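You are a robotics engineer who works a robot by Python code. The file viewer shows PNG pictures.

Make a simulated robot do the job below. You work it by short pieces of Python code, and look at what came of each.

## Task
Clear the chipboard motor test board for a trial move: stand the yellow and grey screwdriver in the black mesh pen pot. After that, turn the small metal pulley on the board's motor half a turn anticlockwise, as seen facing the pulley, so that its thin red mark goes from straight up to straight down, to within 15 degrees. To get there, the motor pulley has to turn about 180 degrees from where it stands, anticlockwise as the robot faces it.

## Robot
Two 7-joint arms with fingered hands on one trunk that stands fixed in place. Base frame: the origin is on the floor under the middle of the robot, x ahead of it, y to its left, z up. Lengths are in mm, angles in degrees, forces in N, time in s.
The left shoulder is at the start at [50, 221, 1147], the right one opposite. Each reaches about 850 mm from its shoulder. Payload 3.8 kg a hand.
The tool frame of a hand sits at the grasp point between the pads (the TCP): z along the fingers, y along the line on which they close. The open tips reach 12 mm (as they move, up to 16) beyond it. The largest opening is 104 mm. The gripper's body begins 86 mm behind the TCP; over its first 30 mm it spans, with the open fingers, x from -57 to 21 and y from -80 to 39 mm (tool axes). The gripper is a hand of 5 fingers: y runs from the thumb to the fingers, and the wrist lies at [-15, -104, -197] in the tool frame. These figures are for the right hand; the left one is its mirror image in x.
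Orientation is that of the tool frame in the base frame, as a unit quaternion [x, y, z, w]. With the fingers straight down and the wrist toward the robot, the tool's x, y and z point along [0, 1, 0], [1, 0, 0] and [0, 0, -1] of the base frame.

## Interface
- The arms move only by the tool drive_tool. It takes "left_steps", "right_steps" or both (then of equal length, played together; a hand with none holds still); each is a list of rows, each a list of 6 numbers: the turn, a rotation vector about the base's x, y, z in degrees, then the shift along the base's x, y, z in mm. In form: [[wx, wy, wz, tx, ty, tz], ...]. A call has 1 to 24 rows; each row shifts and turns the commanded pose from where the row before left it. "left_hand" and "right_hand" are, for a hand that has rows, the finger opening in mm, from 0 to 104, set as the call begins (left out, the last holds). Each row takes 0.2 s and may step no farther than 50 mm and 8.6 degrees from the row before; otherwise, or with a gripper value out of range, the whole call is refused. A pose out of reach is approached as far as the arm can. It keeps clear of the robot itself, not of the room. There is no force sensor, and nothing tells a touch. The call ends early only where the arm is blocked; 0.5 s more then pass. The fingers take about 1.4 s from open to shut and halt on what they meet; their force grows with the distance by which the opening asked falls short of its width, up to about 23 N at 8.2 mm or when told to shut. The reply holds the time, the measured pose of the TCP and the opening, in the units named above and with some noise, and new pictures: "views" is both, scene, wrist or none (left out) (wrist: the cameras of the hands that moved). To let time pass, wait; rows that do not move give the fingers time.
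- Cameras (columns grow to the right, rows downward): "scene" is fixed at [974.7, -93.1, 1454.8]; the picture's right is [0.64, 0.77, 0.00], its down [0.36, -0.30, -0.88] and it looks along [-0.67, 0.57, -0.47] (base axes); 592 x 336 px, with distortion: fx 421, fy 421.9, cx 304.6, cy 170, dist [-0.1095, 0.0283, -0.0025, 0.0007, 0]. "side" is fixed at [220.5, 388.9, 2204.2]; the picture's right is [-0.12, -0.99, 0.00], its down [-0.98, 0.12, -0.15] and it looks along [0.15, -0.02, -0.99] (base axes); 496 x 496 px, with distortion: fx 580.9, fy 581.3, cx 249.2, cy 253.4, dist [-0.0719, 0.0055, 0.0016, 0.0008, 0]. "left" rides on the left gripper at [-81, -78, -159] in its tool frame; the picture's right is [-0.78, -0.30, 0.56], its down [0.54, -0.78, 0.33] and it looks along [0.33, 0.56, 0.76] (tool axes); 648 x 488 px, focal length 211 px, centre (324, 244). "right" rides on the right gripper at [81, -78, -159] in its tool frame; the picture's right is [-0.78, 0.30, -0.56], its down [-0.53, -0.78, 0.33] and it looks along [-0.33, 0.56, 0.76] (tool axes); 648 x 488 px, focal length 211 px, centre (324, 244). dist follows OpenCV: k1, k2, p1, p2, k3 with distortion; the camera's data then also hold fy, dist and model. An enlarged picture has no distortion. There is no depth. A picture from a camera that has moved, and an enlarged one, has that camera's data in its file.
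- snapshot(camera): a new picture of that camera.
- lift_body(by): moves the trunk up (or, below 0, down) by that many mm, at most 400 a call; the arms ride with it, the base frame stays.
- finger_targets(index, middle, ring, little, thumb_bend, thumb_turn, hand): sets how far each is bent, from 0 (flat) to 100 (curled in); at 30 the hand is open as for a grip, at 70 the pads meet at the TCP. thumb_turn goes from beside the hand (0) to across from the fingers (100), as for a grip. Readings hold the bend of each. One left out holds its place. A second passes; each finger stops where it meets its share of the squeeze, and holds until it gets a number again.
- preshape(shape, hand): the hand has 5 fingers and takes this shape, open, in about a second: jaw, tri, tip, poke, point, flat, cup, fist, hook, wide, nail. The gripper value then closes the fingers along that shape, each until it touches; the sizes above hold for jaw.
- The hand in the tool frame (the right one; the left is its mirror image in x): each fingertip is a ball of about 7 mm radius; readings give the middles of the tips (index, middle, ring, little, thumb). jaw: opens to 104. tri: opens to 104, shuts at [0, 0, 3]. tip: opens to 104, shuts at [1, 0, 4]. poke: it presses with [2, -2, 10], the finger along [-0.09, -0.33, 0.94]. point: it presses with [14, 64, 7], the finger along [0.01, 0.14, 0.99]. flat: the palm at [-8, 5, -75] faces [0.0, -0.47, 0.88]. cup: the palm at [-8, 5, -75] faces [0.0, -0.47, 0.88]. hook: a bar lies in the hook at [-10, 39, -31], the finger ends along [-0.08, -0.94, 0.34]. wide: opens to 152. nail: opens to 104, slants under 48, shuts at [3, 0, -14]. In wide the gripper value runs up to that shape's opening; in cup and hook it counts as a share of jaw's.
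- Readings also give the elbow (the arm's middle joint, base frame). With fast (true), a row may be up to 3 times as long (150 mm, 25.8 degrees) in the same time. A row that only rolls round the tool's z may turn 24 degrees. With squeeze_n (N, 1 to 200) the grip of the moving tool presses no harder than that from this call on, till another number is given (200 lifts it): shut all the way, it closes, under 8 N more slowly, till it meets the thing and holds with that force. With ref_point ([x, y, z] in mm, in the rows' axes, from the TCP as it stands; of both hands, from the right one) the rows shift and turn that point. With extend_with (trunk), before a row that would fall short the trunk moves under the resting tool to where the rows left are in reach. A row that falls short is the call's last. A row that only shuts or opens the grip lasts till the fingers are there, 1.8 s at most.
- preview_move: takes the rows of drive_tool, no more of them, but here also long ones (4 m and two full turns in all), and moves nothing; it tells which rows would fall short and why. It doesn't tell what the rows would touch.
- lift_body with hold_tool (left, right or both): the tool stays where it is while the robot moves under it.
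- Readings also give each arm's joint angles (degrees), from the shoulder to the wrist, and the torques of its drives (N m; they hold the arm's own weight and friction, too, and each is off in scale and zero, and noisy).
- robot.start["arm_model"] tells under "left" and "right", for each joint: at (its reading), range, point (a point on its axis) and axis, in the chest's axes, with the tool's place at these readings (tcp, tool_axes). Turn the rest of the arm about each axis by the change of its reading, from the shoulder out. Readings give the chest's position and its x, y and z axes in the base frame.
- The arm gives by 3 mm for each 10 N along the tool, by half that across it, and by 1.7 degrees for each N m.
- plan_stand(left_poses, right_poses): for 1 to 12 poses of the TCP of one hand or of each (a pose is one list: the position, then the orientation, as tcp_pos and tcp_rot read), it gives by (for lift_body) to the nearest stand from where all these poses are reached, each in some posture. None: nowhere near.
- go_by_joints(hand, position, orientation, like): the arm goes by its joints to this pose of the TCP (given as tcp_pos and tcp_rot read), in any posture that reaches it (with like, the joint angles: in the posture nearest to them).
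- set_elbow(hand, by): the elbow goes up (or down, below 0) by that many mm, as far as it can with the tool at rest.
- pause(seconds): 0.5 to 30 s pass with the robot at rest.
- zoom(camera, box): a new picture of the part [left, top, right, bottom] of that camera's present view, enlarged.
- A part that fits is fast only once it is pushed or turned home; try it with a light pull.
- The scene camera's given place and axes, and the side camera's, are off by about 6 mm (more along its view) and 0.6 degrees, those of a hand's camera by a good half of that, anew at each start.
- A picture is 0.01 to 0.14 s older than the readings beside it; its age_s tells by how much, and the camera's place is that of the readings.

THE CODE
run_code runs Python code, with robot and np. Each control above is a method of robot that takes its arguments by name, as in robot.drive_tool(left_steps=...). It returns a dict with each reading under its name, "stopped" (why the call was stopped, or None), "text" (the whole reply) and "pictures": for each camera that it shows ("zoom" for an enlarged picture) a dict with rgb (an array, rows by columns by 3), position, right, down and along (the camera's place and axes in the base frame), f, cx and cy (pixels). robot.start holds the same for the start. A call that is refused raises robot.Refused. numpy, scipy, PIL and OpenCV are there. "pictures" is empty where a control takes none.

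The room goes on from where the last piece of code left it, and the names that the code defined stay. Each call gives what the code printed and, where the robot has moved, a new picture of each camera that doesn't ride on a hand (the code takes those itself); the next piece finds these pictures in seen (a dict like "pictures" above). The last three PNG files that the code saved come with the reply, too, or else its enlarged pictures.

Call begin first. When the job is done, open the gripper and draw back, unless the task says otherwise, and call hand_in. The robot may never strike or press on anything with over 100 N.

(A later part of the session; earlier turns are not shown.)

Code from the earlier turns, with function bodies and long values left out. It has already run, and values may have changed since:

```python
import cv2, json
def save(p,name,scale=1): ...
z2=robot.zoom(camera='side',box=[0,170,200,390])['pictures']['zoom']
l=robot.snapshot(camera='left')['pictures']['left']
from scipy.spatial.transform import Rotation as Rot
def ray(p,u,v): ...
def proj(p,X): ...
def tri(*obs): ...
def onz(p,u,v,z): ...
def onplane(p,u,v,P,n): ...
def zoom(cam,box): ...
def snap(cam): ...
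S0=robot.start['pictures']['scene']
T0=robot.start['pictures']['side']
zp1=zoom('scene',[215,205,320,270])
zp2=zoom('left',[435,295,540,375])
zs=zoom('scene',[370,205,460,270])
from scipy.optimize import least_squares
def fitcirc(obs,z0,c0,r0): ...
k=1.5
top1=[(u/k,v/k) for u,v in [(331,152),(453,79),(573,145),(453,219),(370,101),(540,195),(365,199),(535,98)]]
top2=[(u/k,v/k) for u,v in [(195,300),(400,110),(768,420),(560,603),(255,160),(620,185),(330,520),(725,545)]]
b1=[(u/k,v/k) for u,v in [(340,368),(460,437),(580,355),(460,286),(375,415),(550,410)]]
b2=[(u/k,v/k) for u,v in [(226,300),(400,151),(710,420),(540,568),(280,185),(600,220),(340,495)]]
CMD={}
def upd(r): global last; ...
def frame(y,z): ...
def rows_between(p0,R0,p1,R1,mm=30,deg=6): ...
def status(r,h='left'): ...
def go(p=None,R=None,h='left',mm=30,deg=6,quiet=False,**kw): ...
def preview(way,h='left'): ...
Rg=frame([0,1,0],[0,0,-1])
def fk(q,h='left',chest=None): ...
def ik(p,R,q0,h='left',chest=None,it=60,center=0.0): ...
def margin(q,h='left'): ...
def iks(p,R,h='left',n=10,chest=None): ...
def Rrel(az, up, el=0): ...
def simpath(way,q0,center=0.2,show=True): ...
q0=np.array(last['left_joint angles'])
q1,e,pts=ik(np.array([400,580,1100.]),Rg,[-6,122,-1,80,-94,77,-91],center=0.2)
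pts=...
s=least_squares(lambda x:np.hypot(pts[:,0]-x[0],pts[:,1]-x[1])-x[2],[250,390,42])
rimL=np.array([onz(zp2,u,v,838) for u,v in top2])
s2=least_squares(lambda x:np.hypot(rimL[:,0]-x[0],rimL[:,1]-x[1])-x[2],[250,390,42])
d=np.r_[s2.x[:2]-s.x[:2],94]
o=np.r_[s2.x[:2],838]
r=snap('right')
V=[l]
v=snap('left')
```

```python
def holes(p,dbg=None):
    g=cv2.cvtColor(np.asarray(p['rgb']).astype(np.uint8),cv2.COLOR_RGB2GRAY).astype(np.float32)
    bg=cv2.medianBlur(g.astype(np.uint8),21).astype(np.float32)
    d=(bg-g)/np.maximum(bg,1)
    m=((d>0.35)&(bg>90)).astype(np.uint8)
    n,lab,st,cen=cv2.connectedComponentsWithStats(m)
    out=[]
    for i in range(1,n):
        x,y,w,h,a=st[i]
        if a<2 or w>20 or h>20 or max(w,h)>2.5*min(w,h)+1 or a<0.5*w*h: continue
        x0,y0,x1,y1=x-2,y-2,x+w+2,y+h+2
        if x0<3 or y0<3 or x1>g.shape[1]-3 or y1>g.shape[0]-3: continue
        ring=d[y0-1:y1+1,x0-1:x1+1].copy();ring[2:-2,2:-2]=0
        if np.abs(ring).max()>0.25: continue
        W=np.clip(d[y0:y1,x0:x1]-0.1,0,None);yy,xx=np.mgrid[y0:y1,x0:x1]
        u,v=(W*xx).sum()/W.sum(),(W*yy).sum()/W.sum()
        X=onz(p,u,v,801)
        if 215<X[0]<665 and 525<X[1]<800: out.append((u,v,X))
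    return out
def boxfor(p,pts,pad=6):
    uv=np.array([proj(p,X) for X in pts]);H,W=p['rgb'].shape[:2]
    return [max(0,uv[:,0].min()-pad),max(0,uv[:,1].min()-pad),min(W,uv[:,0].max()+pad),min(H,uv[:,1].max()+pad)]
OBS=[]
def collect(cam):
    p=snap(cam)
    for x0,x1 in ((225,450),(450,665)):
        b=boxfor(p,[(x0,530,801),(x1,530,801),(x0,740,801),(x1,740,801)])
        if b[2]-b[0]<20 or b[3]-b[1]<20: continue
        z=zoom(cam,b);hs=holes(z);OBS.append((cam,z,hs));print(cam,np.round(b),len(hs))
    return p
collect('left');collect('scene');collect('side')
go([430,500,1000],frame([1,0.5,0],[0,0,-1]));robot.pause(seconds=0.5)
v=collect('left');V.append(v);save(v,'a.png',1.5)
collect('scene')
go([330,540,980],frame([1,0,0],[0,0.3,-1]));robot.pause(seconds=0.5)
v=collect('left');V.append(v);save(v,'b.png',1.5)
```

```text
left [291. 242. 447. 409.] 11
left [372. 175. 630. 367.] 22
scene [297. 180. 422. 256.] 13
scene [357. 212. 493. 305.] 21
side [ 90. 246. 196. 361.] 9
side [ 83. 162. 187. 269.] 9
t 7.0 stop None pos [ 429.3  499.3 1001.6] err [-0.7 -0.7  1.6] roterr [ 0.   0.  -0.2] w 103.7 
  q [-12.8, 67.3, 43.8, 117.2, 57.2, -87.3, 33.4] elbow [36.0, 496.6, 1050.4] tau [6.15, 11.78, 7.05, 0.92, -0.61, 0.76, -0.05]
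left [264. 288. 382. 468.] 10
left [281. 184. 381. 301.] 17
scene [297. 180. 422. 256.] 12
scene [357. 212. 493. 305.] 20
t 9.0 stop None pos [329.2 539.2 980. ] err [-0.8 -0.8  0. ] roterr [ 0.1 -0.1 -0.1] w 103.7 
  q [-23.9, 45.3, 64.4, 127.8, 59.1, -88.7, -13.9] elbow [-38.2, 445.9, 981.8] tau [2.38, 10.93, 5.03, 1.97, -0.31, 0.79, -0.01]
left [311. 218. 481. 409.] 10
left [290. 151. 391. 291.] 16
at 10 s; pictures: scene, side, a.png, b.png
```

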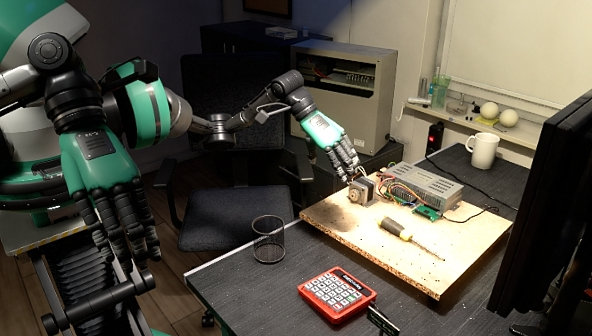

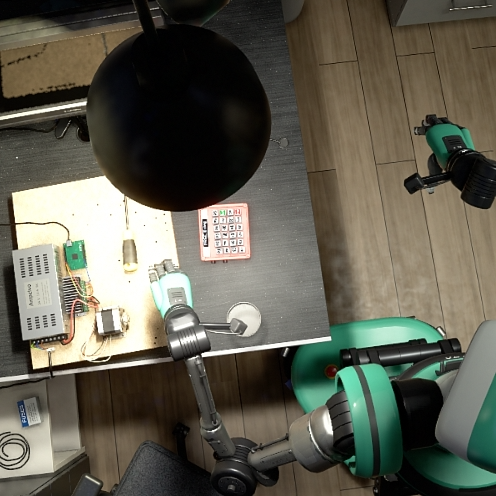

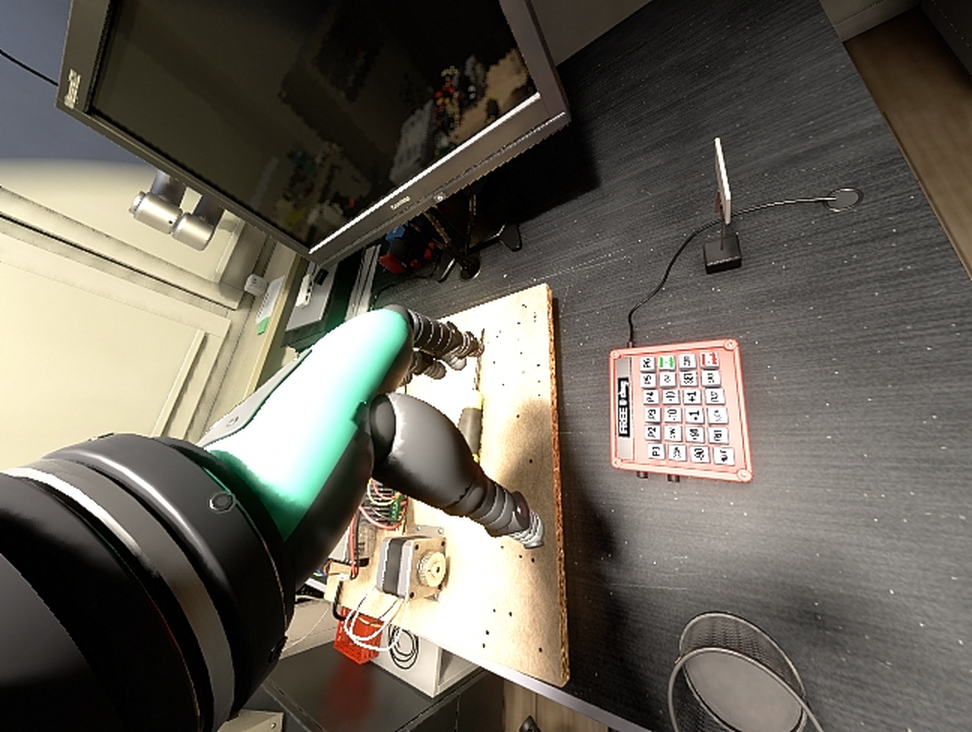

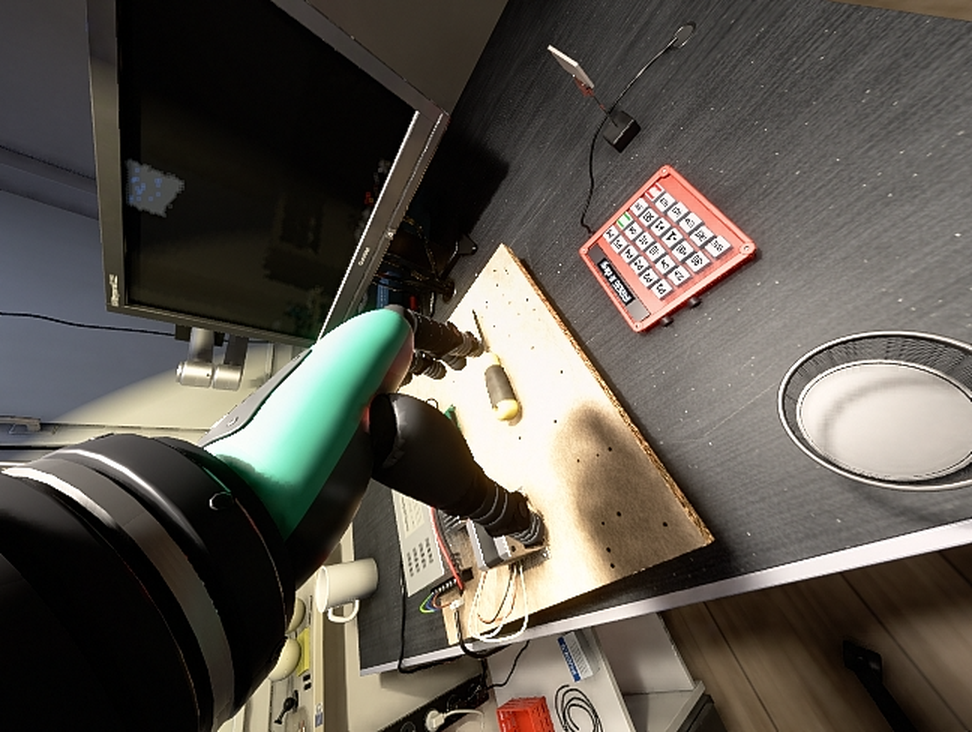

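```python
go([380,640,960],frame([1,0.2,0],[0,0.3,-1]));robot.pause(seconds=0.5)
v=collect('left');V.append(v);save(v,'a.png',1.5)
PZ=[zoom('left',boxfor(v,[(255,655,800),(335,655,800),(255,720,870),(335,720,870),(255,655,870),(335,655,870)]))];save(PZ[0],'b.png',1.5)
qa=np.array([-10,85,35,105,70,-20,80.]);qb=qa.copy();qb[4]-=180;qb[5]*=-1;qb[6]-=180
for s in np.linspace(0,1,7):
    t,Rt,pts,_=fk(qa+(qb-qa)*s);print(round(s,1),t.round(),'wrist',pts[5].round(),'elbow',pts[3].round(),'z',Rt[:,2],'y',Rt[:,1])
```

```text
t 10.9 stop None pos [380.4 639.  961.2] err [ 0.4 -1.   1.2] roterr [ 0.   0.2 -0.2] w 103.7 
  q [-19.3, 54.9, 56.1, 105.7, 53.4, -76.4, -11.9] elbow [-2.4, 474.5, 1009.0] tau [3.19, 11.93, 7.04, 2.86, -0.36, 1.02, -0.1]
left [346. 201. 648. 473.] 15
left [326. 101. 483. 279.] 18
0.0 [ 597.  412. 1219.] wrist [ 382.  473. 1228.] elbow [  71.  513. 1130.] z [ 0.7 -0.6 -0.3] y [0.7 0.6 0.4]
0.2 [ 605.  447. 1227.] wrist [ 382.  473. 1228.] elbow [  71.  513. 1130.] z [ 0.9 -0.1 -0.5] y [0.5 0.  0.9]
0.3 [ 604.  472. 1259.] wrist [ 382.  473. 1228.] elbow [  71.  513. 1130.] z [ 0.9  0.4 -0.1] y [ 0.4 -0.7  0.6]
0.5 [ 595.  464. 1299.] wrist [ 382.  473. 1228.] elbow [  71.  513. 1130.] z [0.8 0.4 0.5] y [ 0.5 -0.8 -0.2]
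0.7 [ 585.  426. 1310.] wrist [ 382.  473. 1228.] elbow [  71.  513. 1130.] z [ 0.6 -0.2  0.8] y [ 0.7 -0.2 -0.7]
0.8 [ 586.  394. 1275.] wrist [ 382.  473. 1228.] elbow [  71.  513. 1130.] z [ 0.6 -0.7  0.4] y [ 0.8  0.5 -0.4]
1.0 [ 597.  412. 1219.] wrist [ 382.  473. 1228.] elbow [  71.  513. 1130.] z [ 0.7 -0.6 -0.3] y [0.7 0.6 0.4]
at 11 s; pictures: scene, side, a.png, b.png
```

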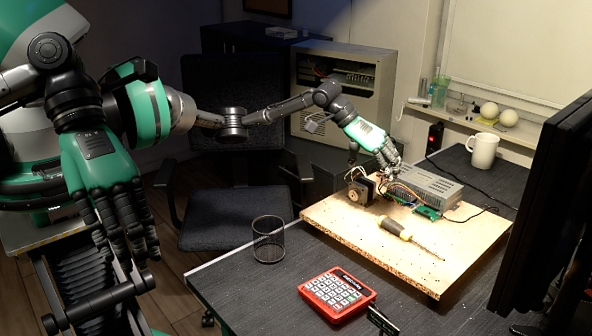

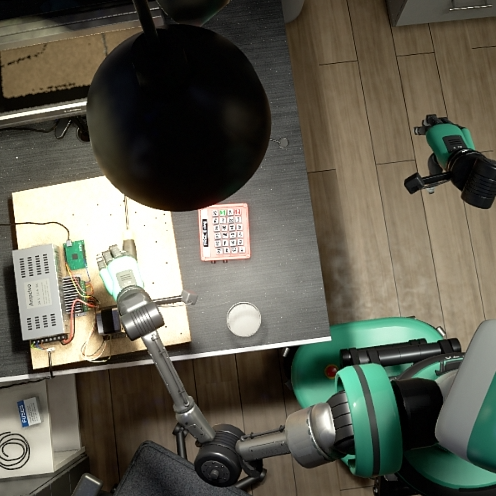

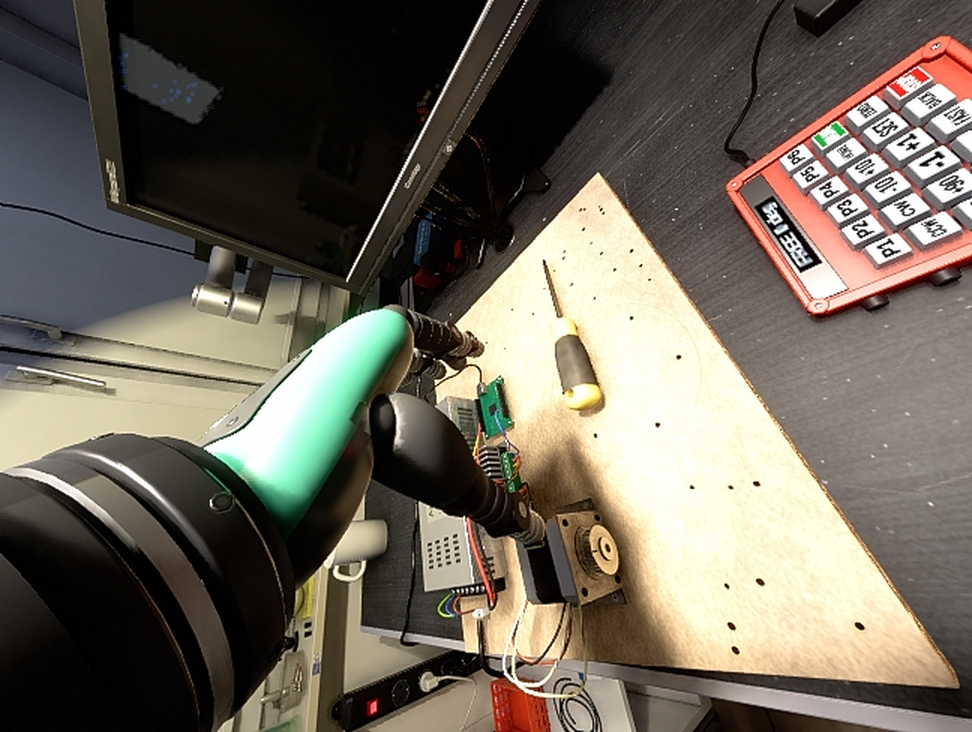

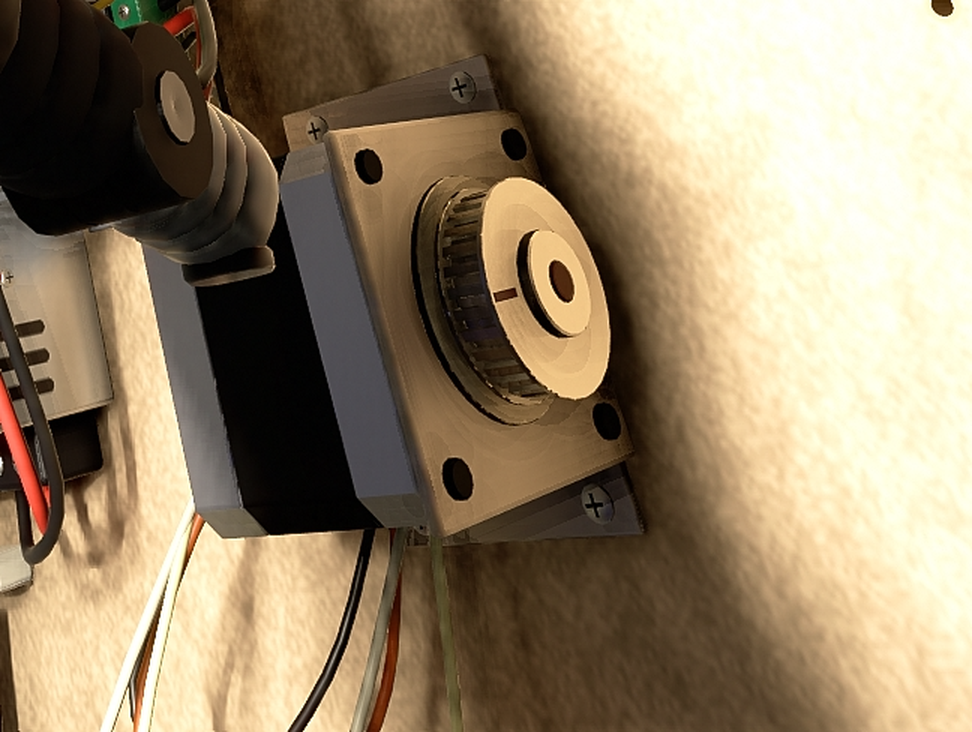

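```python
CORR={c:np.zeros(6) for c in ('left','scene','side','right')}
def fix(p,cam,c=None):
    c=CORR[cam] if c is None else c
    A=np.column_stack([p['right'],p['down'],p['along']]);U,_,Vt=np.linalg.svd(A);A=U@Vt
    B=A@Rot.from_rotvec(np.radians(c[:3])).as_matrix()
    q=dict(p);q['position']=np.array(p['position'])+A@c[3:];q['right'],q['down'],q['along']=B.T
    return q
def match():
    ref=[];pairs=[]
    order=sorted(range(len(OBS)),key=lambda i:(OBS[i][0]!='left',-len(OBS[i][2])))
    for i in order:
        cam,z,hs=OBS[i]
        if not hs: continue
        zf=fix(z,cam);X=np.array([onz(zf,u,v,ZB)[:2] for u,v,_ in hs]);best=(0,np.zeros(2))
        if ref:
            Rf=np.array(ref)
            for a in X:
                for b in Rf:
                    t=b-a
                    if np.linalg.norm(t)>25: continue
                    D=np.linalg.norm((X+t)[:,None]-Rf[None],axis=2).min(1);sc=np.exp(-(D/2.5)**2).sum()
                    if sc>best[0]: best=(sc,t)
        t=best[1] if best[0]>2 else np.zeros(2)
        Rf=np.array(ref).reshape(-1,2)
        for j,a in enumerate(X+t):
            D=np.linalg.norm(Rf-a,axis=1) if len(Rf) else np.array([99])
            if D.min()<3.5: pairs.append((i,j,int(D.argmin())))
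            else: ref.append(a);pairs.append((i,j,len(ref)-1))
    cnt=np.bincount([p[2] for p in pairs]);keep=[k for k in range(len(ref)) if cnt[k]>=3];mp={k:n for n,k in enumerate(keep)}
    return np.array(ref)[keep],[(i,j,mp[k]) for i,j,k in pairs if k in mp]
ZB=801.
def bundle():
    global ZB,HOLES
    ref,pairs=match();cams=['left','scene','side']
    poses={}
    for i,(cam,z,hs) in enumerate(OBS):
        if cam=='left':
            key=None
            for kx in poses:
                if np.linalg.norm(np.array(kx)-z['position'])<4: key=kx
            if key is None: key=tuple(z['position']);poses[key]=[]
            poses[key].append(i)
    pidx={i:n for n,kx in enumerate(poses) for i in poses[kx]};NP=len(poses)
    def res(x):
        C={c:x[6*n:6*n+6] for n,c in enumerate(cams)};zb=x[18];D=x[19:19+6*NP].reshape(-1,6);H=x[19+6*NP:].reshape(-1,2)
        F=[fix(z,cam,C[cam]+(D[pidx[i]] if i in pidx else 0)) for i,(cam,z,hs) in enumerate(OBS)]
        out=[]
        for i,j,k in pairs:
            out+=list((proj(F[i],[H[k,0],H[k,1],zb])-OBS[i][2][j][:2])/0.7)
        pr=list(C['left']/[.35,.35,.35,3,3,3])+list(C['scene']/[.6,.6,.6,6,6,9])+list(C['side']/[.6,.6,.6,6,6,9])+list((D/[.1,.1,.1,.5,.5,.5]).ravel())
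        return np.array(out+pr)
    x0=np.r_[CORR['left'],CORR['scene'],CORR['side'],ZB,np.zeros(6*NP),ref.ravel()]
    s=least_squares(res,x0,loss='soft_l1',f_scale=2,max_nfev=40)
    for n,c in enumerate(cams): CORR[c]=s.x[6*n:6*n+6]
    ZB=s.x[18];HOLES=s.x[19+6*NP:].reshape(-1,2)
    cov=np.linalg.pinv(s.jac.T@s.jac);sd=np.sqrt(np.diag(cov))
    print(len(ref),len(pairs),'rms',np.sqrt(np.mean(s.fun[:2*len(pairs)]**2))*.7,'ZB',ZB,'+-',sd[18],'hole sd',sd[-2:])
    for c in cams: print(c,np.round(CORR[c],2).tolist())
bundle();bundle()
```

```text
29 178 rms 0.21880037149969683 ZB 804.9484356561564 +- 3.281565180759129 hole sd [0.9 1. ]
left [0.01, -0.21, 0.04, 1.23, 0.14, 1.55]
scene [0.1, 0.73, 0.0, -0.46, -1.82, -6.67]
side [-0.08, -0.01, 0.26, -0.09, 0.58, -8.69]
30 191 rms 0.21967724484460657 ZB 804.8911814710963 +- 3.271611516732863 hole sd [0.9 1. ]
left [0.0, -0.21, 0.04, 1.3, 0.09, 1.59]
scene [0.08, 0.75, -0.0, -0.74, -2.11, -6.78]
side [-0.08, -0.0, 0.26, -0.12, 0.56, -8.66]
at 11 s; pictures: none, as the robot has not moved
```

```python
go([400,580,1080],frame([1,0.2,0.3],[0.3,0.1,-1]))
qa=np.array([-18,72,42,108,70,-20,60.]);qb=qa.copy();qb[4]-=180;qb[5]*=-1;qb[6]-=180
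for s in np.linspace(0,1,5):
    t,Rt,pts,_=fk(qa+(qb-qa)*s);print(round(s,1),t.round(),'wrist',pts[5].round(),'elbow',pts[3].round(),'z',Rt[:,2],'y',Rt[:,1])
t,Rt,_,_=fk(qa)
print(preview([(t,Rot.from_matrix(Rt))])['text'])
```

```text
t 12.9 stop None pos [ 399.3  579.4 1082.4] err [-0.7 -0.6  2.4] roterr [0.1 0.1 0. ] w 103.7 
  q [-10.3, 56.3, 63.7, 112.2, 65.7, -82.1, -1.9] elbow [19.3, 478.0, 1009.8] tau [3.69, 13.09, 4.67, 1.68, -0.09, 1.13, -0.11]
0.0 [ 570.  454. 1157.] wrist [ 352.  502. 1172.] elbow [  38.  505. 1073.] z [ 0.8 -0.5 -0.4] y [0.6 0.6 0.5]
0.2 [ 575.  520. 1183.] wrist [ 352.  502. 1172.] elbow [  38.  505. 1073.] z [ 0.9  0.4 -0.3] y [ 0.5 -0.5  0.8]
0.5 [ 560.  518. 1252.] wrist [ 352.  502. 1172.] elbow [  38.  505. 1073.] z [0.7 0.4 0.6] y [ 0.7 -0.7 -0.3]
0.8 [ 555.  448. 1248.] wrist [ 352.  502. 1172.] elbow [  38.  505. 1073.] z [ 0.6 -0.5  0.6] y [ 0.8  0.4 -0.5]
1.0 [ 570.  454. 1157.] wrist [ 352.  502. 1172.] elbow [  38.  505. 1073.] z [ 0.8 -0.5 -0.4] y [0.6 0.6 0.5]
every row is in reach
left fingertips at the last pose, as now bent (base frame): [[609.0, 483.0, 1190.0], [611.0, 493.0, 1177.0], [609.0, 506.0, 1166.0], [593.0, 524.0, 1160.0], [533.0, 417.0, 1130.0]]
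at 13 s; pictures: scene, side
```

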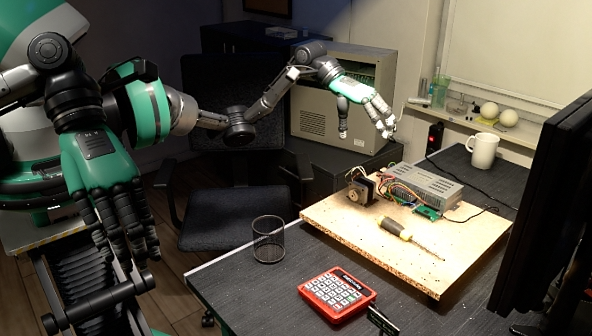

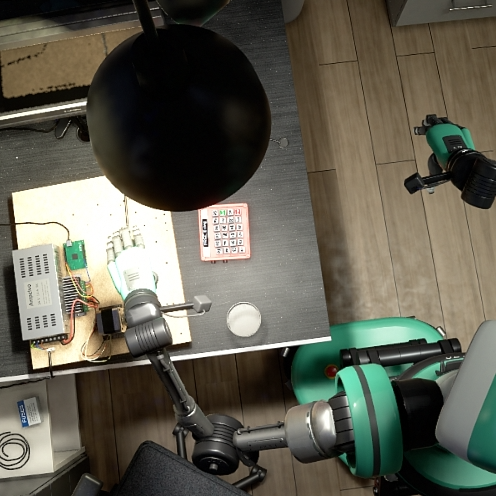

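```python
Ra=Rot.from_matrix(Rt)
go(t,Ra)
q=np.array(last['left_joint angles']);qb=q.copy();qb[4]-=180;qb[5]*=-1;qb[6]-=180
print(qb)
def goj(p,R,like):
    r=upd(robot.go_by_joints(hand='left',position=[float(a) for a in p],orientation=[float(a) for a in R.as_quat()],like=[float(a) for a in like]))
    CMD['left']=[np.array(p,float),R];status(r);return r
if abs(q[5])<40 and qb[4]>-160 and qb[6]>-170:
    r=goj(t,Ra,qb);print(r['text'])
```

```text
t 15.7 stop None pos [ 570.8  453.3 1158.5] err [ 0.8 -0.3  1.4] roterr [-0.1  0.   0. ] w 103.7 
  q [13.5, 50.9, 29.9, 107.9, 65.2, -41.4, 43.4] elbow [90.1, 455.6, 979.3] tau [8.61, 11.18, 5.89, 3.7, 0.03, 1.28, -0.12]
[  13.5   50.9   29.9  107.9 -114.8   41.4 -136.6]
at 16 s; pictures: scene, side
```

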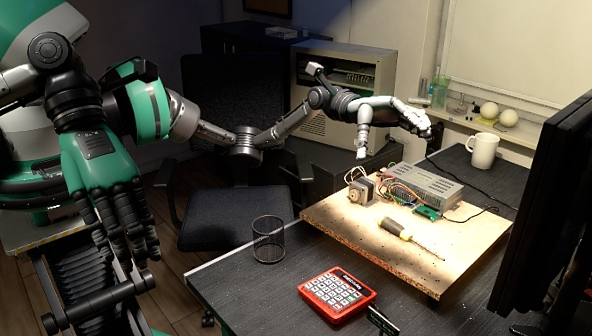

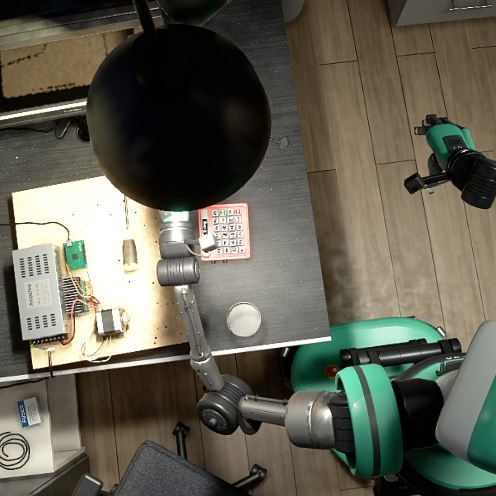

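```python
qb,e,pts=ik(t,Ra,[-18,72,42,108,-110,20,-120.],center=0)
print(qb,e)
q=np.array(last['left_joint angles']);ok=True
for s in np.linspace(0,1,9):
    tt,Rt,pts,_=fk(q+(qb-q)*s);print(round(s,2),tt.round(),'wrist',pts[5].round(),'elbow',pts[3].round())
    ok&=(tt[2]<1380 and tt[2]>1050 and tt[0]<640)
if ok: r=goj(t,Ra,qb)
```

```text
[ -18.2   72.    42.1  107.8 -109.4   19.9 -120.6] 0.0463517022594527
0.0 [ 570.  453. 1159.] wrist [ 353.  501. 1174.] elbow [ 92. 456. 978.]
0.12 [ 570.  527. 1156.] wrist [ 348.  506. 1172.] elbow [ 79. 464. 987.]
0.25 [ 555.  586. 1184.] wrist [ 345.  509. 1171.] elbow [ 68. 472. 997.]
0.38 [ 534.  609. 1233.] wrist [ 343.  511. 1171.] elbow [  58.  479. 1008.]
0.5 [ 521.  589. 1282.] wrist [ 343.  512. 1171.] elbow [  51.  485. 1021.]
0.62 [ 522.  537. 1304.] wrist [ 343.  511. 1172.] elbow [  45.  491. 1033.]
0.75 [ 536.  478. 1283.] wrist [ 345.  510. 1172.] elbow [  41.  496. 1047.]
0.88 [ 556.  444. 1226.] wrist [ 348.  506. 1172.] elbow [  38.  500. 1060.]
1.0 [ 570.  454. 1157.] wrist [ 352.  502. 1172.] elbow [  38.  504. 1073.]
t 19.8 stop None pos [ 569.9  453.  1156.2] err [-0.1 -0.6 -0.9] roterr [0.1 0.1 0.3] w 103.7 
  q [-23.7, 73.5, 46.0, 108.2, -111.0, 18.1, -117.2] elbow [33.0, 506.3, 1082.7] tau [7.01, 11.09, 7.95, 0.99, -0.19, -1.14, -0.06]
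at 20 s; pictures: scene, side
```

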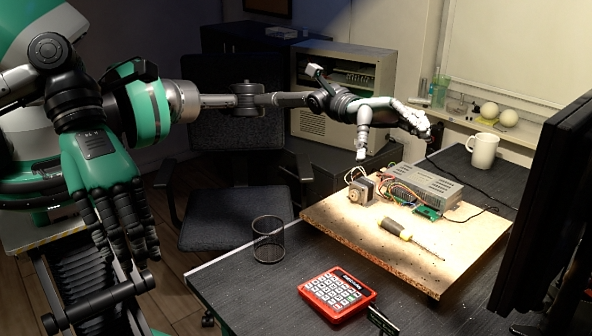

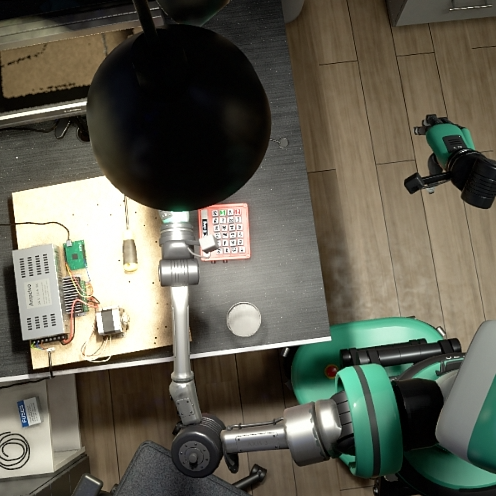

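```python
Rr=Rrel(-35,1,10)
for via in ([],[([450,560,1020],Rrel(-35,1,60))],[([450,580,1020],frame([1,0,0],[0,0,-1])),([420,480,1040],frame([1,-0.3,0],[0,0,-1])),],[([450,580,1020],frame([1,0,0],[0,0,-1])),([480,480,1040],Rrel(45,1,45)),([480,430,1040],Rrel(0,1,20))]):
    way=[([450,649,1000],Rg),([450,649,818],Rg),([450,649,1000],Rg)]+via+[([262,392,1040],Rr),([262,392,900],Rr)]
    try: print(len(via),preview(way)['text'].split('\n')[0])
    except robot.Refused as e: print(e)
```

```text
0 every row is in reach
1 left hand would fall short: row 4, 5 (row 4: joint 6 at its end (1 is at the shoulder); short by 45.0 mm and 73.0 degrees; another posture of the arm reaches the last pose; with extend_with the robot looks for a place from which the rows are in reach)
2 left hand would fall short: row 4, 5, 6, 7 (row 4: joint 7 at its end (1 is at the shoulder); short by 11.0 mm and 14.0 degrees; another posture of the arm reaches the last pose; with extend_with the robot looks for a place from which the rows are in reach)
3 left hand would fall short: row 4, 5, 6, 7, 8 (row 4: joint 7 at its end (1 is at the shoulder); short by 11.0 mm and 14.0 degrees; another posture of the arm reaches the last pose; with extend_with the robot looks for a place from which the rows are in reach)
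at 20 s; pictures: scene, side
```

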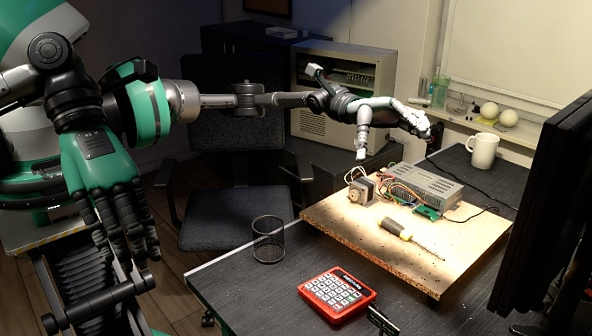

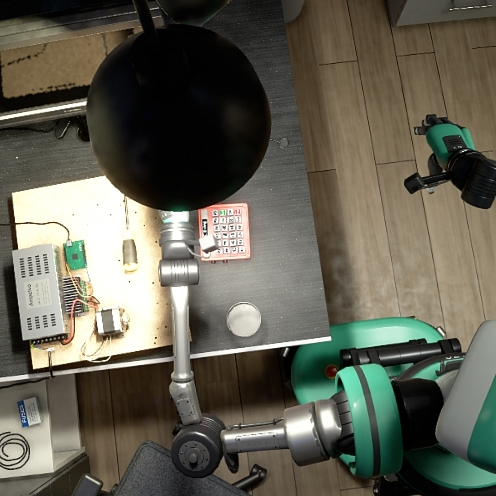

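```python
go([470,560,1020],frame([0.2,1,0.2],[0.8,0,-0.6]));robot.pause(seconds=0.5)
v=collect('left');V.append(v);save(v,'a.png',1.5)
go([450,649,900],Rg);robot.pause(seconds=0.5)
v=collect('left');V.append(v);save(v,'b.png',1.5)
bundle()
```

```text
t 22.0 stop None pos [ 470.1  560.5 1019.3] err [ 0.1  0.5 -0.7] roterr [ 0.1 -0.4  0.2] w 103.7 
  q [-19.4, 46.9, 43.2, 124.8, -163.4, 60.4, -82.4] elbow [-16.0, 447.9, 973.6] tau [4.06, 10.96, 5.71, 3.45, -0.73, -0.75, -0.18]
left [ 37. 288. 298. 488.] 2
left [244. 264. 403. 415.] 12
t 25.0 stop None pos [449.6 649.1 899.9] err [-0.4  0.1 -0.1] roterr [ 0.  -0.2  0.2] w 103.7 
  q [-27.0, 106.6, 13.3, 83.0, -111.8, 72.0, -79.5] elbow [127.4, 498.4, 1206.0] tau [9.68, 11.5, 6.44, -2.34, -1.02, 0.27, 0.04]
left [240. 236. 428. 465.] 13
left [338. 136. 648. 420.] 23
30 239 rms 0.20340074369865524 ZB 808.3592660453306 +- 1.3585265283816592 hole sd [0.7 0.7]
left [-0.03, -0.27, 0.06, 0.14, 0.19, -0.13]
scene [0.1, 0.77, -0.0, -1.84, -4.49, -3.44]
side [-0.12, -0.01, 0.27, -0.1, 0.57, -6.67]
at 25 s; pictures: scene, side, a.png, b.png
```

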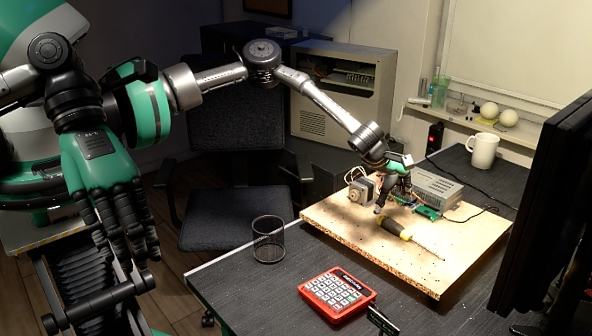

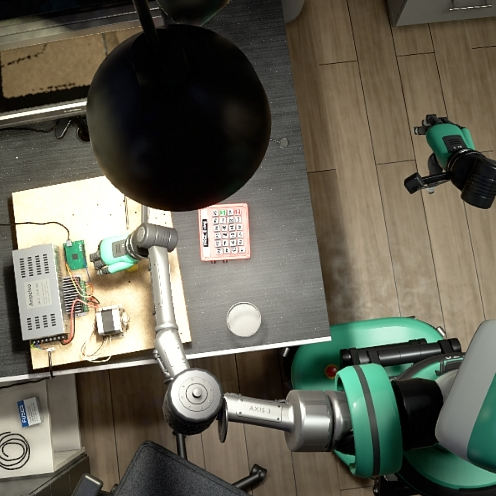

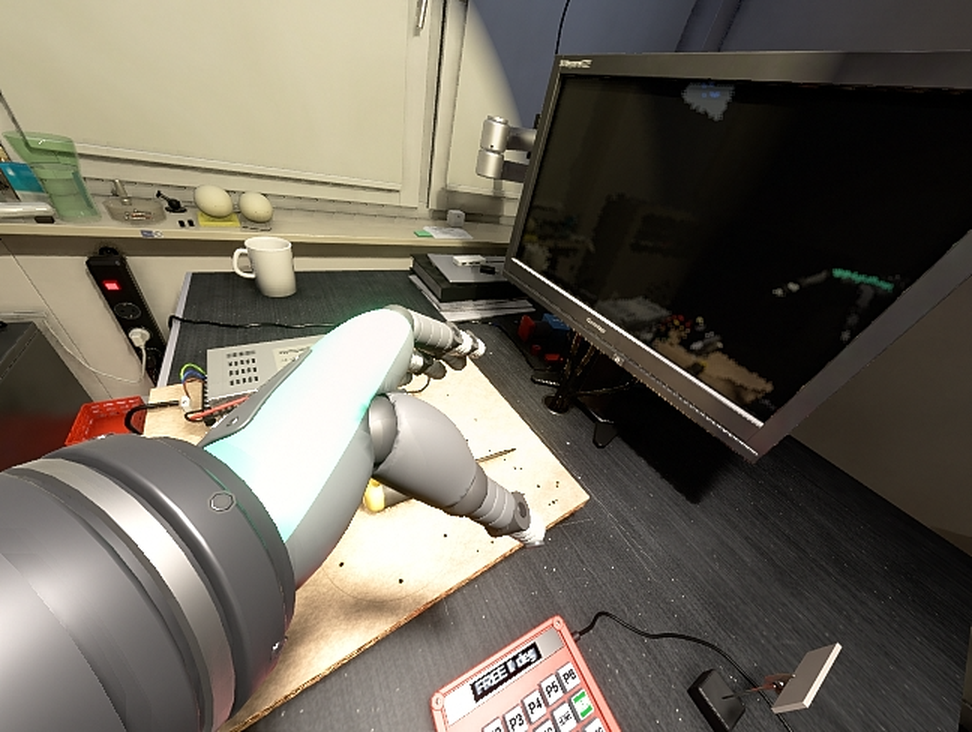

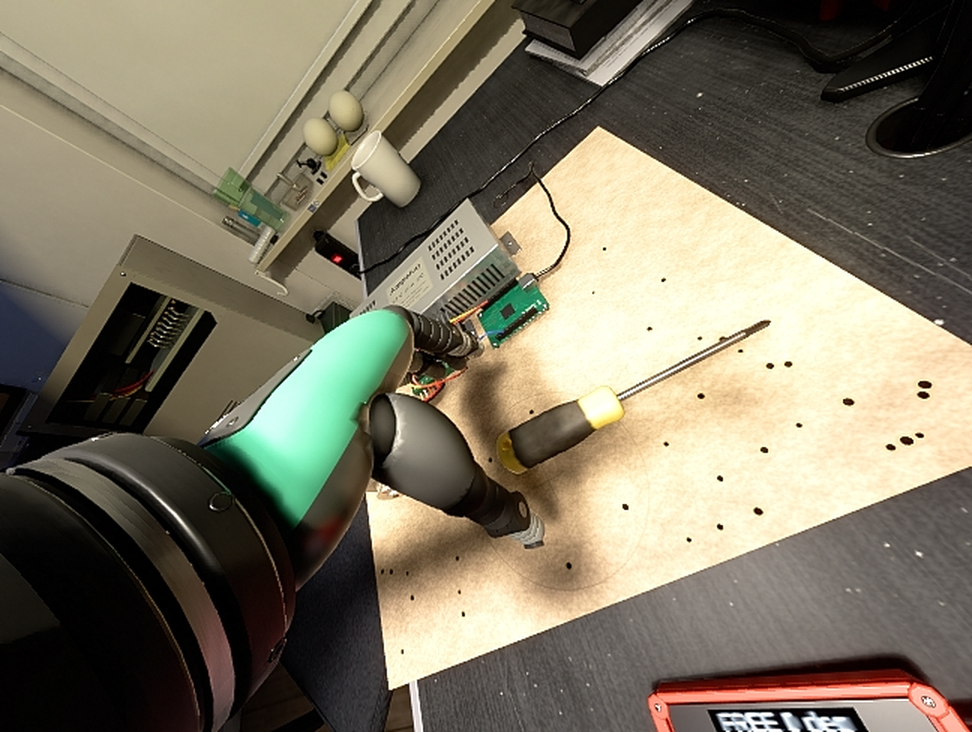

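```python
zl=zoom('left',[320,190,530,340]);save(zl,'a.png',1.5)
F=lambda p,c:fix(p,c)
zsF=F(zs,'scene');z2F=F(z2,'side');vF=F(v,'left');v3=F(V[4],'left');v1=F(V[1],'left')
print('tip',tri((zsF,675/k,428/k),(vF,770/k,322/k),(v3,544/k,260/k),(v1,750/k,349/k)))
print('collar',tri((zsF,407/k,257/k),(vF,619/k,397/k),(z2F,308,138),(v1,651/k,398/k)))
print('hang hole',tri((zsF,211/k,85/k),(z2F,310,213),(v3,571/k,391/k)))
print('rim',fitcirc([(F(zp1,'scene'),top1),(F(zp2,'left'),top2)],840,(264,392),38))
print('lower band top',fitcirc([(F(zp1,'scene'),b1),(F(zp2,'left'),b2)],760,(264,392),38))
# handle outline in the side view
for (a,b) in (((298,215),(331,213)),((298,185),(327,183)),((300,160),(323,158)),((296,147),(322,145))):
    A=onz(z2F,*a,824);B=onz(z2F,*b,824);print((A+B)/2,np.linalg.norm(A-B))
print('end',onz(z2F,316,231,824))
print('pcb',onz(z2F,217,222,815),onz(z2F,210,158,815),'driver',onz(z2F,226,255,825))
```

```text
tip (array([617.1, 652.2, 813. ]), array([0.9, 0.5, 0.3, 0.3]))
collar (array([514.9, 653.6, 818.3]), array([0.4, 0.4, 1.1, 1.4]))
hang hole (array([428. , 654.5, 840.9]), array([0.4, 0.7, 0.9]))
rim (array([263.4, 399.9, 843.5,  39.5]), np.float64(1.1527084915216648))
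lower band top (array([263.6, 400. , 755. ,  40.3]), np.float64(1.2819466388036531))
[428.3 653.5 824. ] 35.807108966566446
[461.3 652.6 824. ] 31.583788806951215
[489.  651.1 824. ] 25.143200495408443
[503.7 652.5 824. ] 28.449410378945384
end [409.6 653.6 824. ]
pcb [433.9 761.6 815. ] [505.5 763.4 815. ] driver [395.4 752.2 825. ]
at 25 s; pictures: a.png
```

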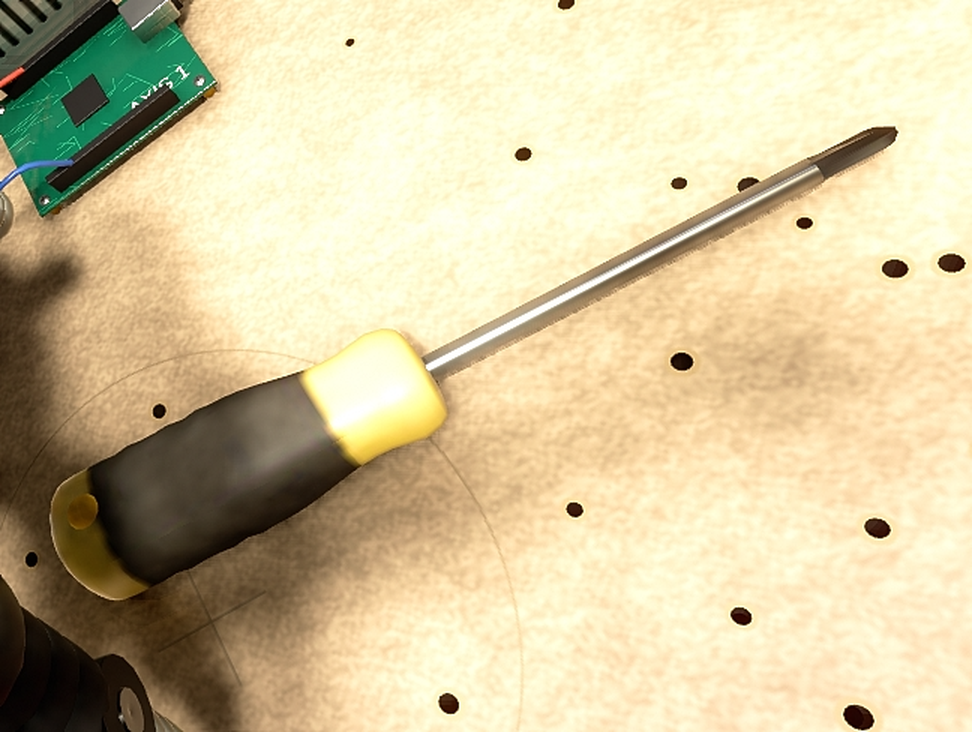

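```python
r=go([458,653.5,870],Rg,left_hand=62)
print(r['left_fingertips'],r['left_bend'])
r=go([458,653.5,842],Rg,mm=12)
print(r['left_fingertips'])
a=zoom('scene',[345,180,455,255]);save(a,'a.png',1.5)
b=zoom('left',[230,170,470,400]);save(b,'b.png',1.5)
```

```text
t 26.4 stop None pos [457.  652.5 869.5] err [-1.  -1.  -0.5] roterr [ 0.1 -0.2  0.2] w 60.2 
  q [-37.0, 110.5, 15.6, 78.8, -108.6, 65.7, -77.1] elbow [145.5, 491.4, 1204.2] tau [10.57, 9.81, 5.53, -3.42, -0.92, 0.13, -0.04]
[[-5.9, 37.1, 3.3], [11.5, 39.0, 3.7], [26.9, 39.9, 0.5], [42.7, 37.5, -11.6], [0.4, -34.8, 2.8]] [47.0, 45.0, 46.0, 47.0, 47.0, 99.0]
t 27.5 stop None pos [458.  653.3 843.2] err [ 0.  -0.2  1.2] roterr [ 0.1 -0.2  0.1] w 62.5 
  q [-42.8, 112.2, 16.1, 77.3, -107.8, 61.7, -74.5] elbow [160.2, 485.2, 1196.9] tau [9.79, 9.54, 5.33, -4.05, -0.72, 0.17, -0.09]
[[-5.9, 37.9, 4.4], [11.4, 38.1, 4.1], [26.9, 39.9, 0.5], [42.0, 39.1, -11.2], [-0.3, -39.4, 3.0]]
at 28 s; pictures: scene, side, a.png, b.png
```

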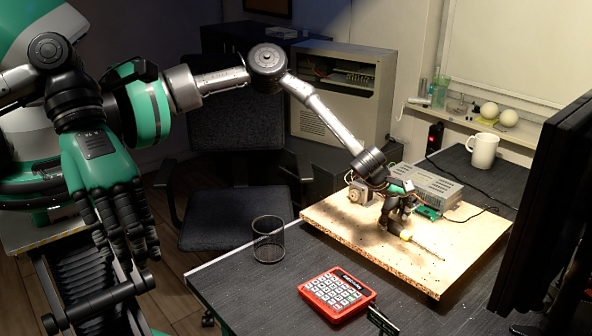

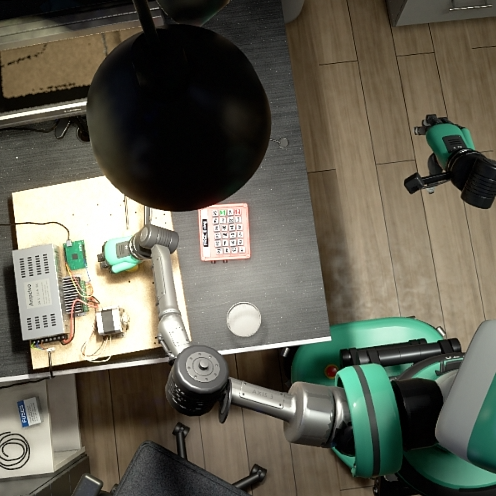

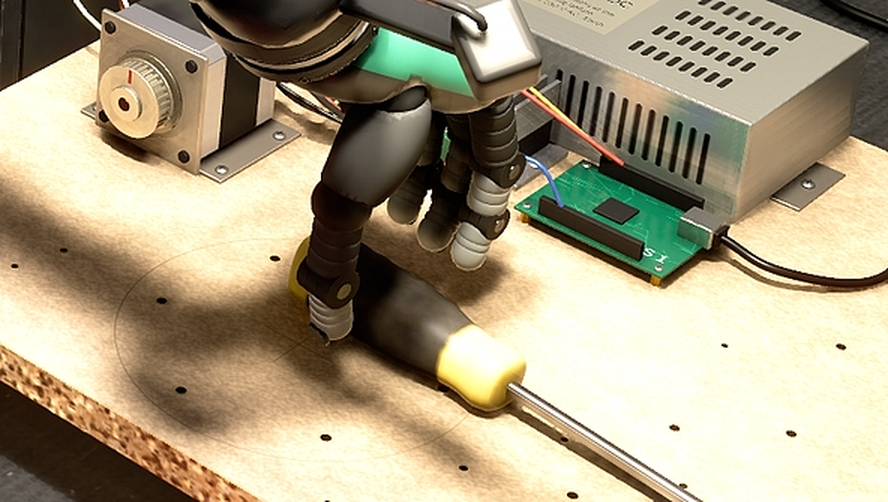

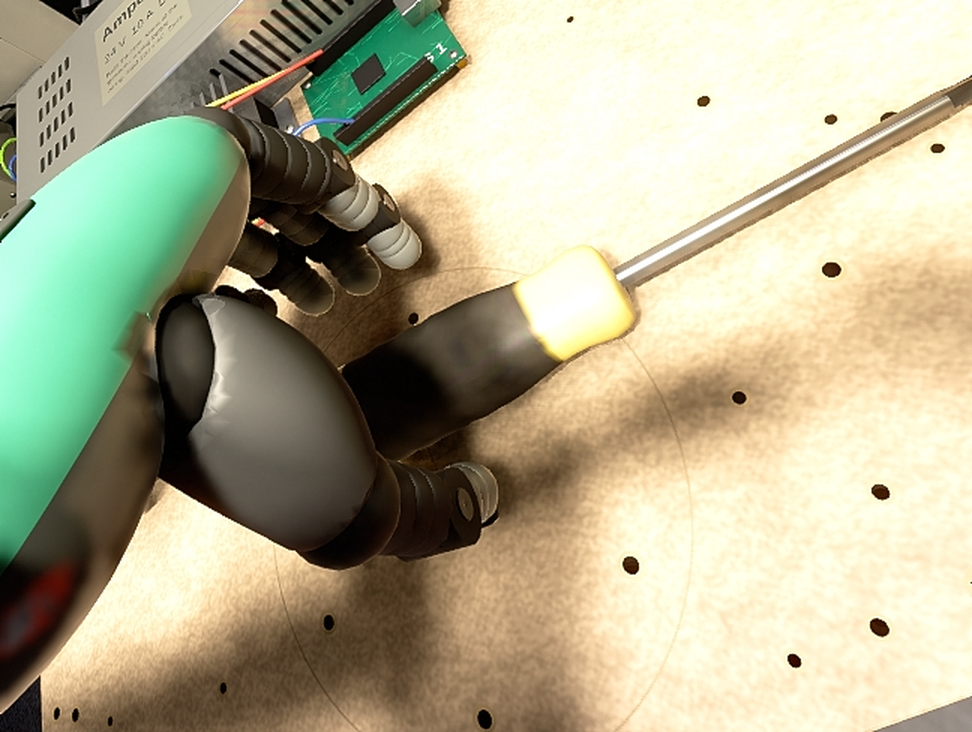

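```python
def tips(r=None):
    r=r or last
    return np.array(r['left_tcp_pos'])+Rot.from_quat(r['left_tcp_rot']).apply(np.array(r['left_fingertips']))
T=tips();print(T)
print([ (proj(F(a,'scene'),x)*k).round() for x in T]);print([(proj(F(b,'left'),x)*k).round() for x in T])
X,e=tri((F(a,'scene'),468/k,252/k),(F(b,'left'),399/k,247/k));print(X,e,X-T[0])
r=go([458,653.5,824],Rg,mm=6)
r=upd(robot.drive_tool(left_steps=[[0]*6],left_hand=0));status(r)
r=upd(robot.pause(seconds=0.5));print(r['left_fingertips'],r['left_bend'],r['left_width'])
a=zoom('scene',[345,180,455,255]);save(a,'a.png',1.5)
b=zoom('left',[230,170,470,400]);save(b,'b.png',1.5)
```

```text
[[463.8 691.2 838.9]
 [446.5 691.4 839.1]
 [431.  693.1 842.7]
 [415.9 692.3 854.3]
 [458.4 613.9 840.1]]
[array([470., 249.]), array([435., 229.]), array([408., 204.]), array([380., 164.]), array([332., 315.])]
[array([401., 247.]), array([359., 275.]), array([315., 291.]), array([258., 307.]), array([469., 498.])]
[461.1 694.6 834.5] [0.2 0.2] [-2.7  3.4 -4.4]
t 28.6 stop None pos [457.1 651.7 822.7] err [-0.9 -1.8 -1.3] roterr [ 0.1 -0.2  0.2] w 62.7 
  q [-47.1, 113.7, 16.7, 75.9, -106.9, 59.0, -72.8] elbow [170.4, 485.9, 1193.6] tau [10.39, 8.55, 4.99, -3.7, -0.78, 0.27, -0.11]
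t 30.7 stop None pos [457.5 651.6 822.6] err [-0.5 -1.9 -1.4] roterr [ 0.1 -0.2  0.1] w 25.4 
  q [-47.2, 113.8, 16.8, 75.9, -106.9, 58.9, -72.8] elbow [170.4, 485.9, 1193.6] tau [10.86, 8.21, 4.76, -4.08, -0.89, 0.21, -0.03]
[[-5.8, 19.4, 4.0], [12.0, 18.3, 3.6], [27.9, 14.1, 0.4], [42.8, 40.2, -12.1], [-1.9, -20.6, 2.1]] [61.0, 61.0, 65.0, 46.0, 58.0, 100.0] 25.0
at 31 s; pictures: scene, side, a.png, b.png
```

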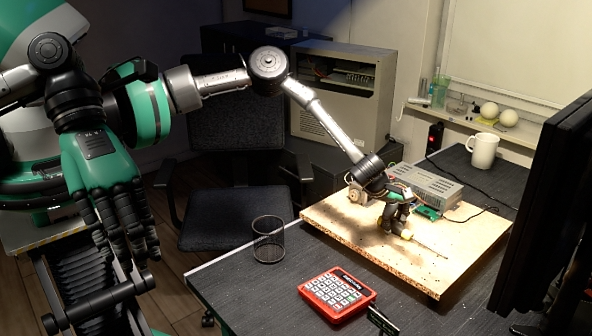

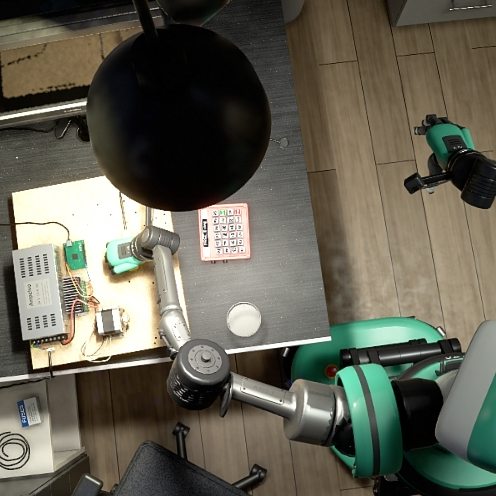

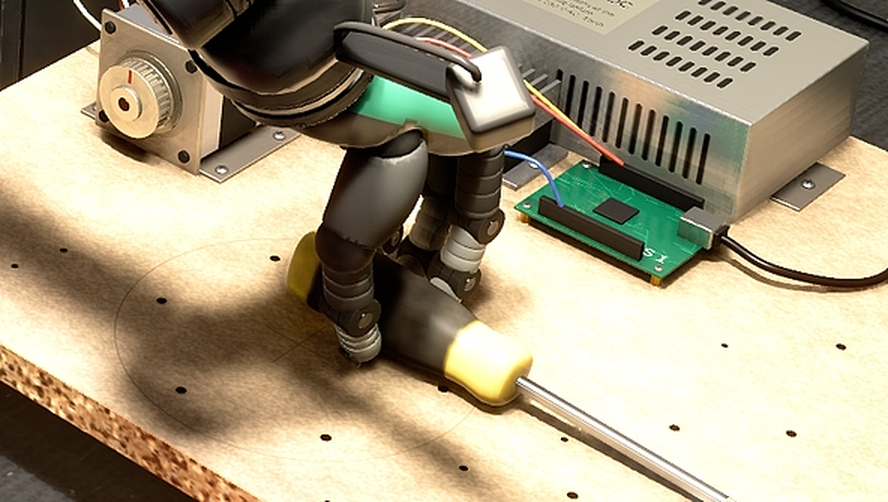

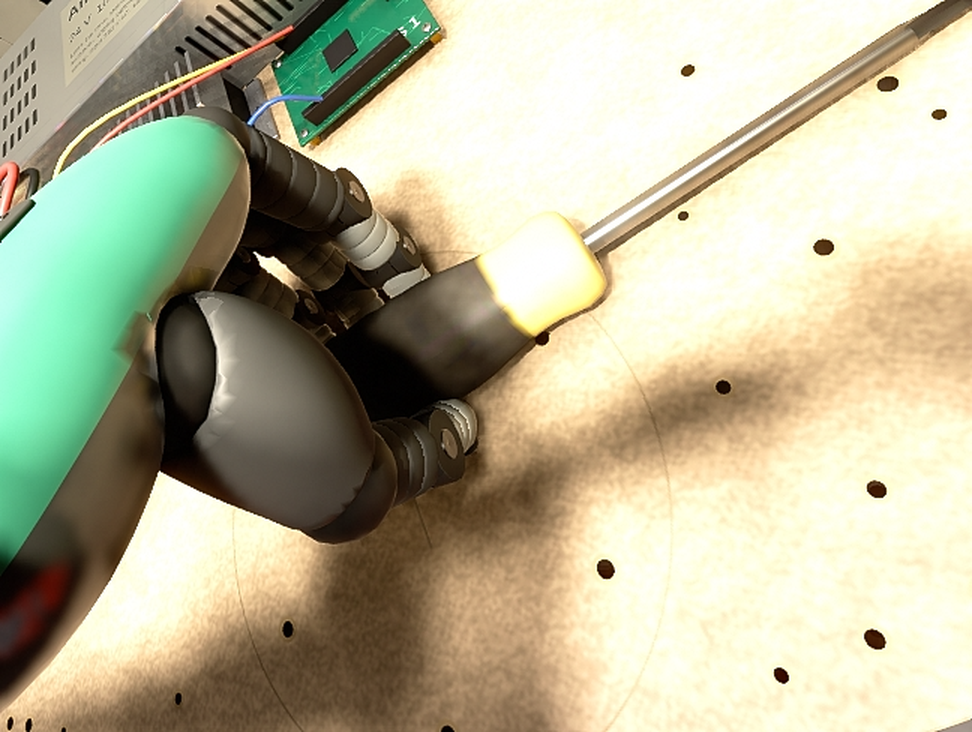

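```python
r=go([458,653.5,850],Rg,mm=7)
r=go([458,653.5,900],Rg,mm=15)
print(r['left_fingertips'],r['left_bend'])
robot.pause(seconds=0.5)
a=zoom('scene',[345,160,475,255]);save(a,'a.png',1.5)
b=zoom('left',[260,120,560,380]);save(b,'b.png',1.5)
```

```text
t 32.5 stop None pos [457.7 654.1 850.3] err [-0.3  0.6  0.3] roterr [ 0.1 -0.1  0.2] w 25.0 
  q [-41.2, 112.3, 15.3, 77.5, -107.4, 62.3, -75.2] elbow [160.6, 489.9, 1201.3] tau [10.58, 10.6, 5.6, -4.33, -0.78, 0.1, -0.06]
t 33.7 stop None pos [456.2 652.5 899.7] err [-1.8 -1.  -0.3] roterr [ 0.1 -0.2  0.1] w 24.9 
  q [-27.3, 110.1, 11.3, 80.8, -108.1, 69.6, -80.0] elbow [136.6, 493.2, 1211.0] tau [9.47, 12.11, 6.53, -3.84, -0.85, 0.07, -0.07]
[[-6.5, 17.5, 4.3], [10.8, 17.6, 3.1], [27.7, 14.1, 0.1], [42.6, 40.9, -12.1], [-1.5, -21.8, 3.3]] [62.0, 62.0, 65.0, 45.0, 58.0, 100.0]
at 34 s; pictures: scene, side, a.png, b.png
```

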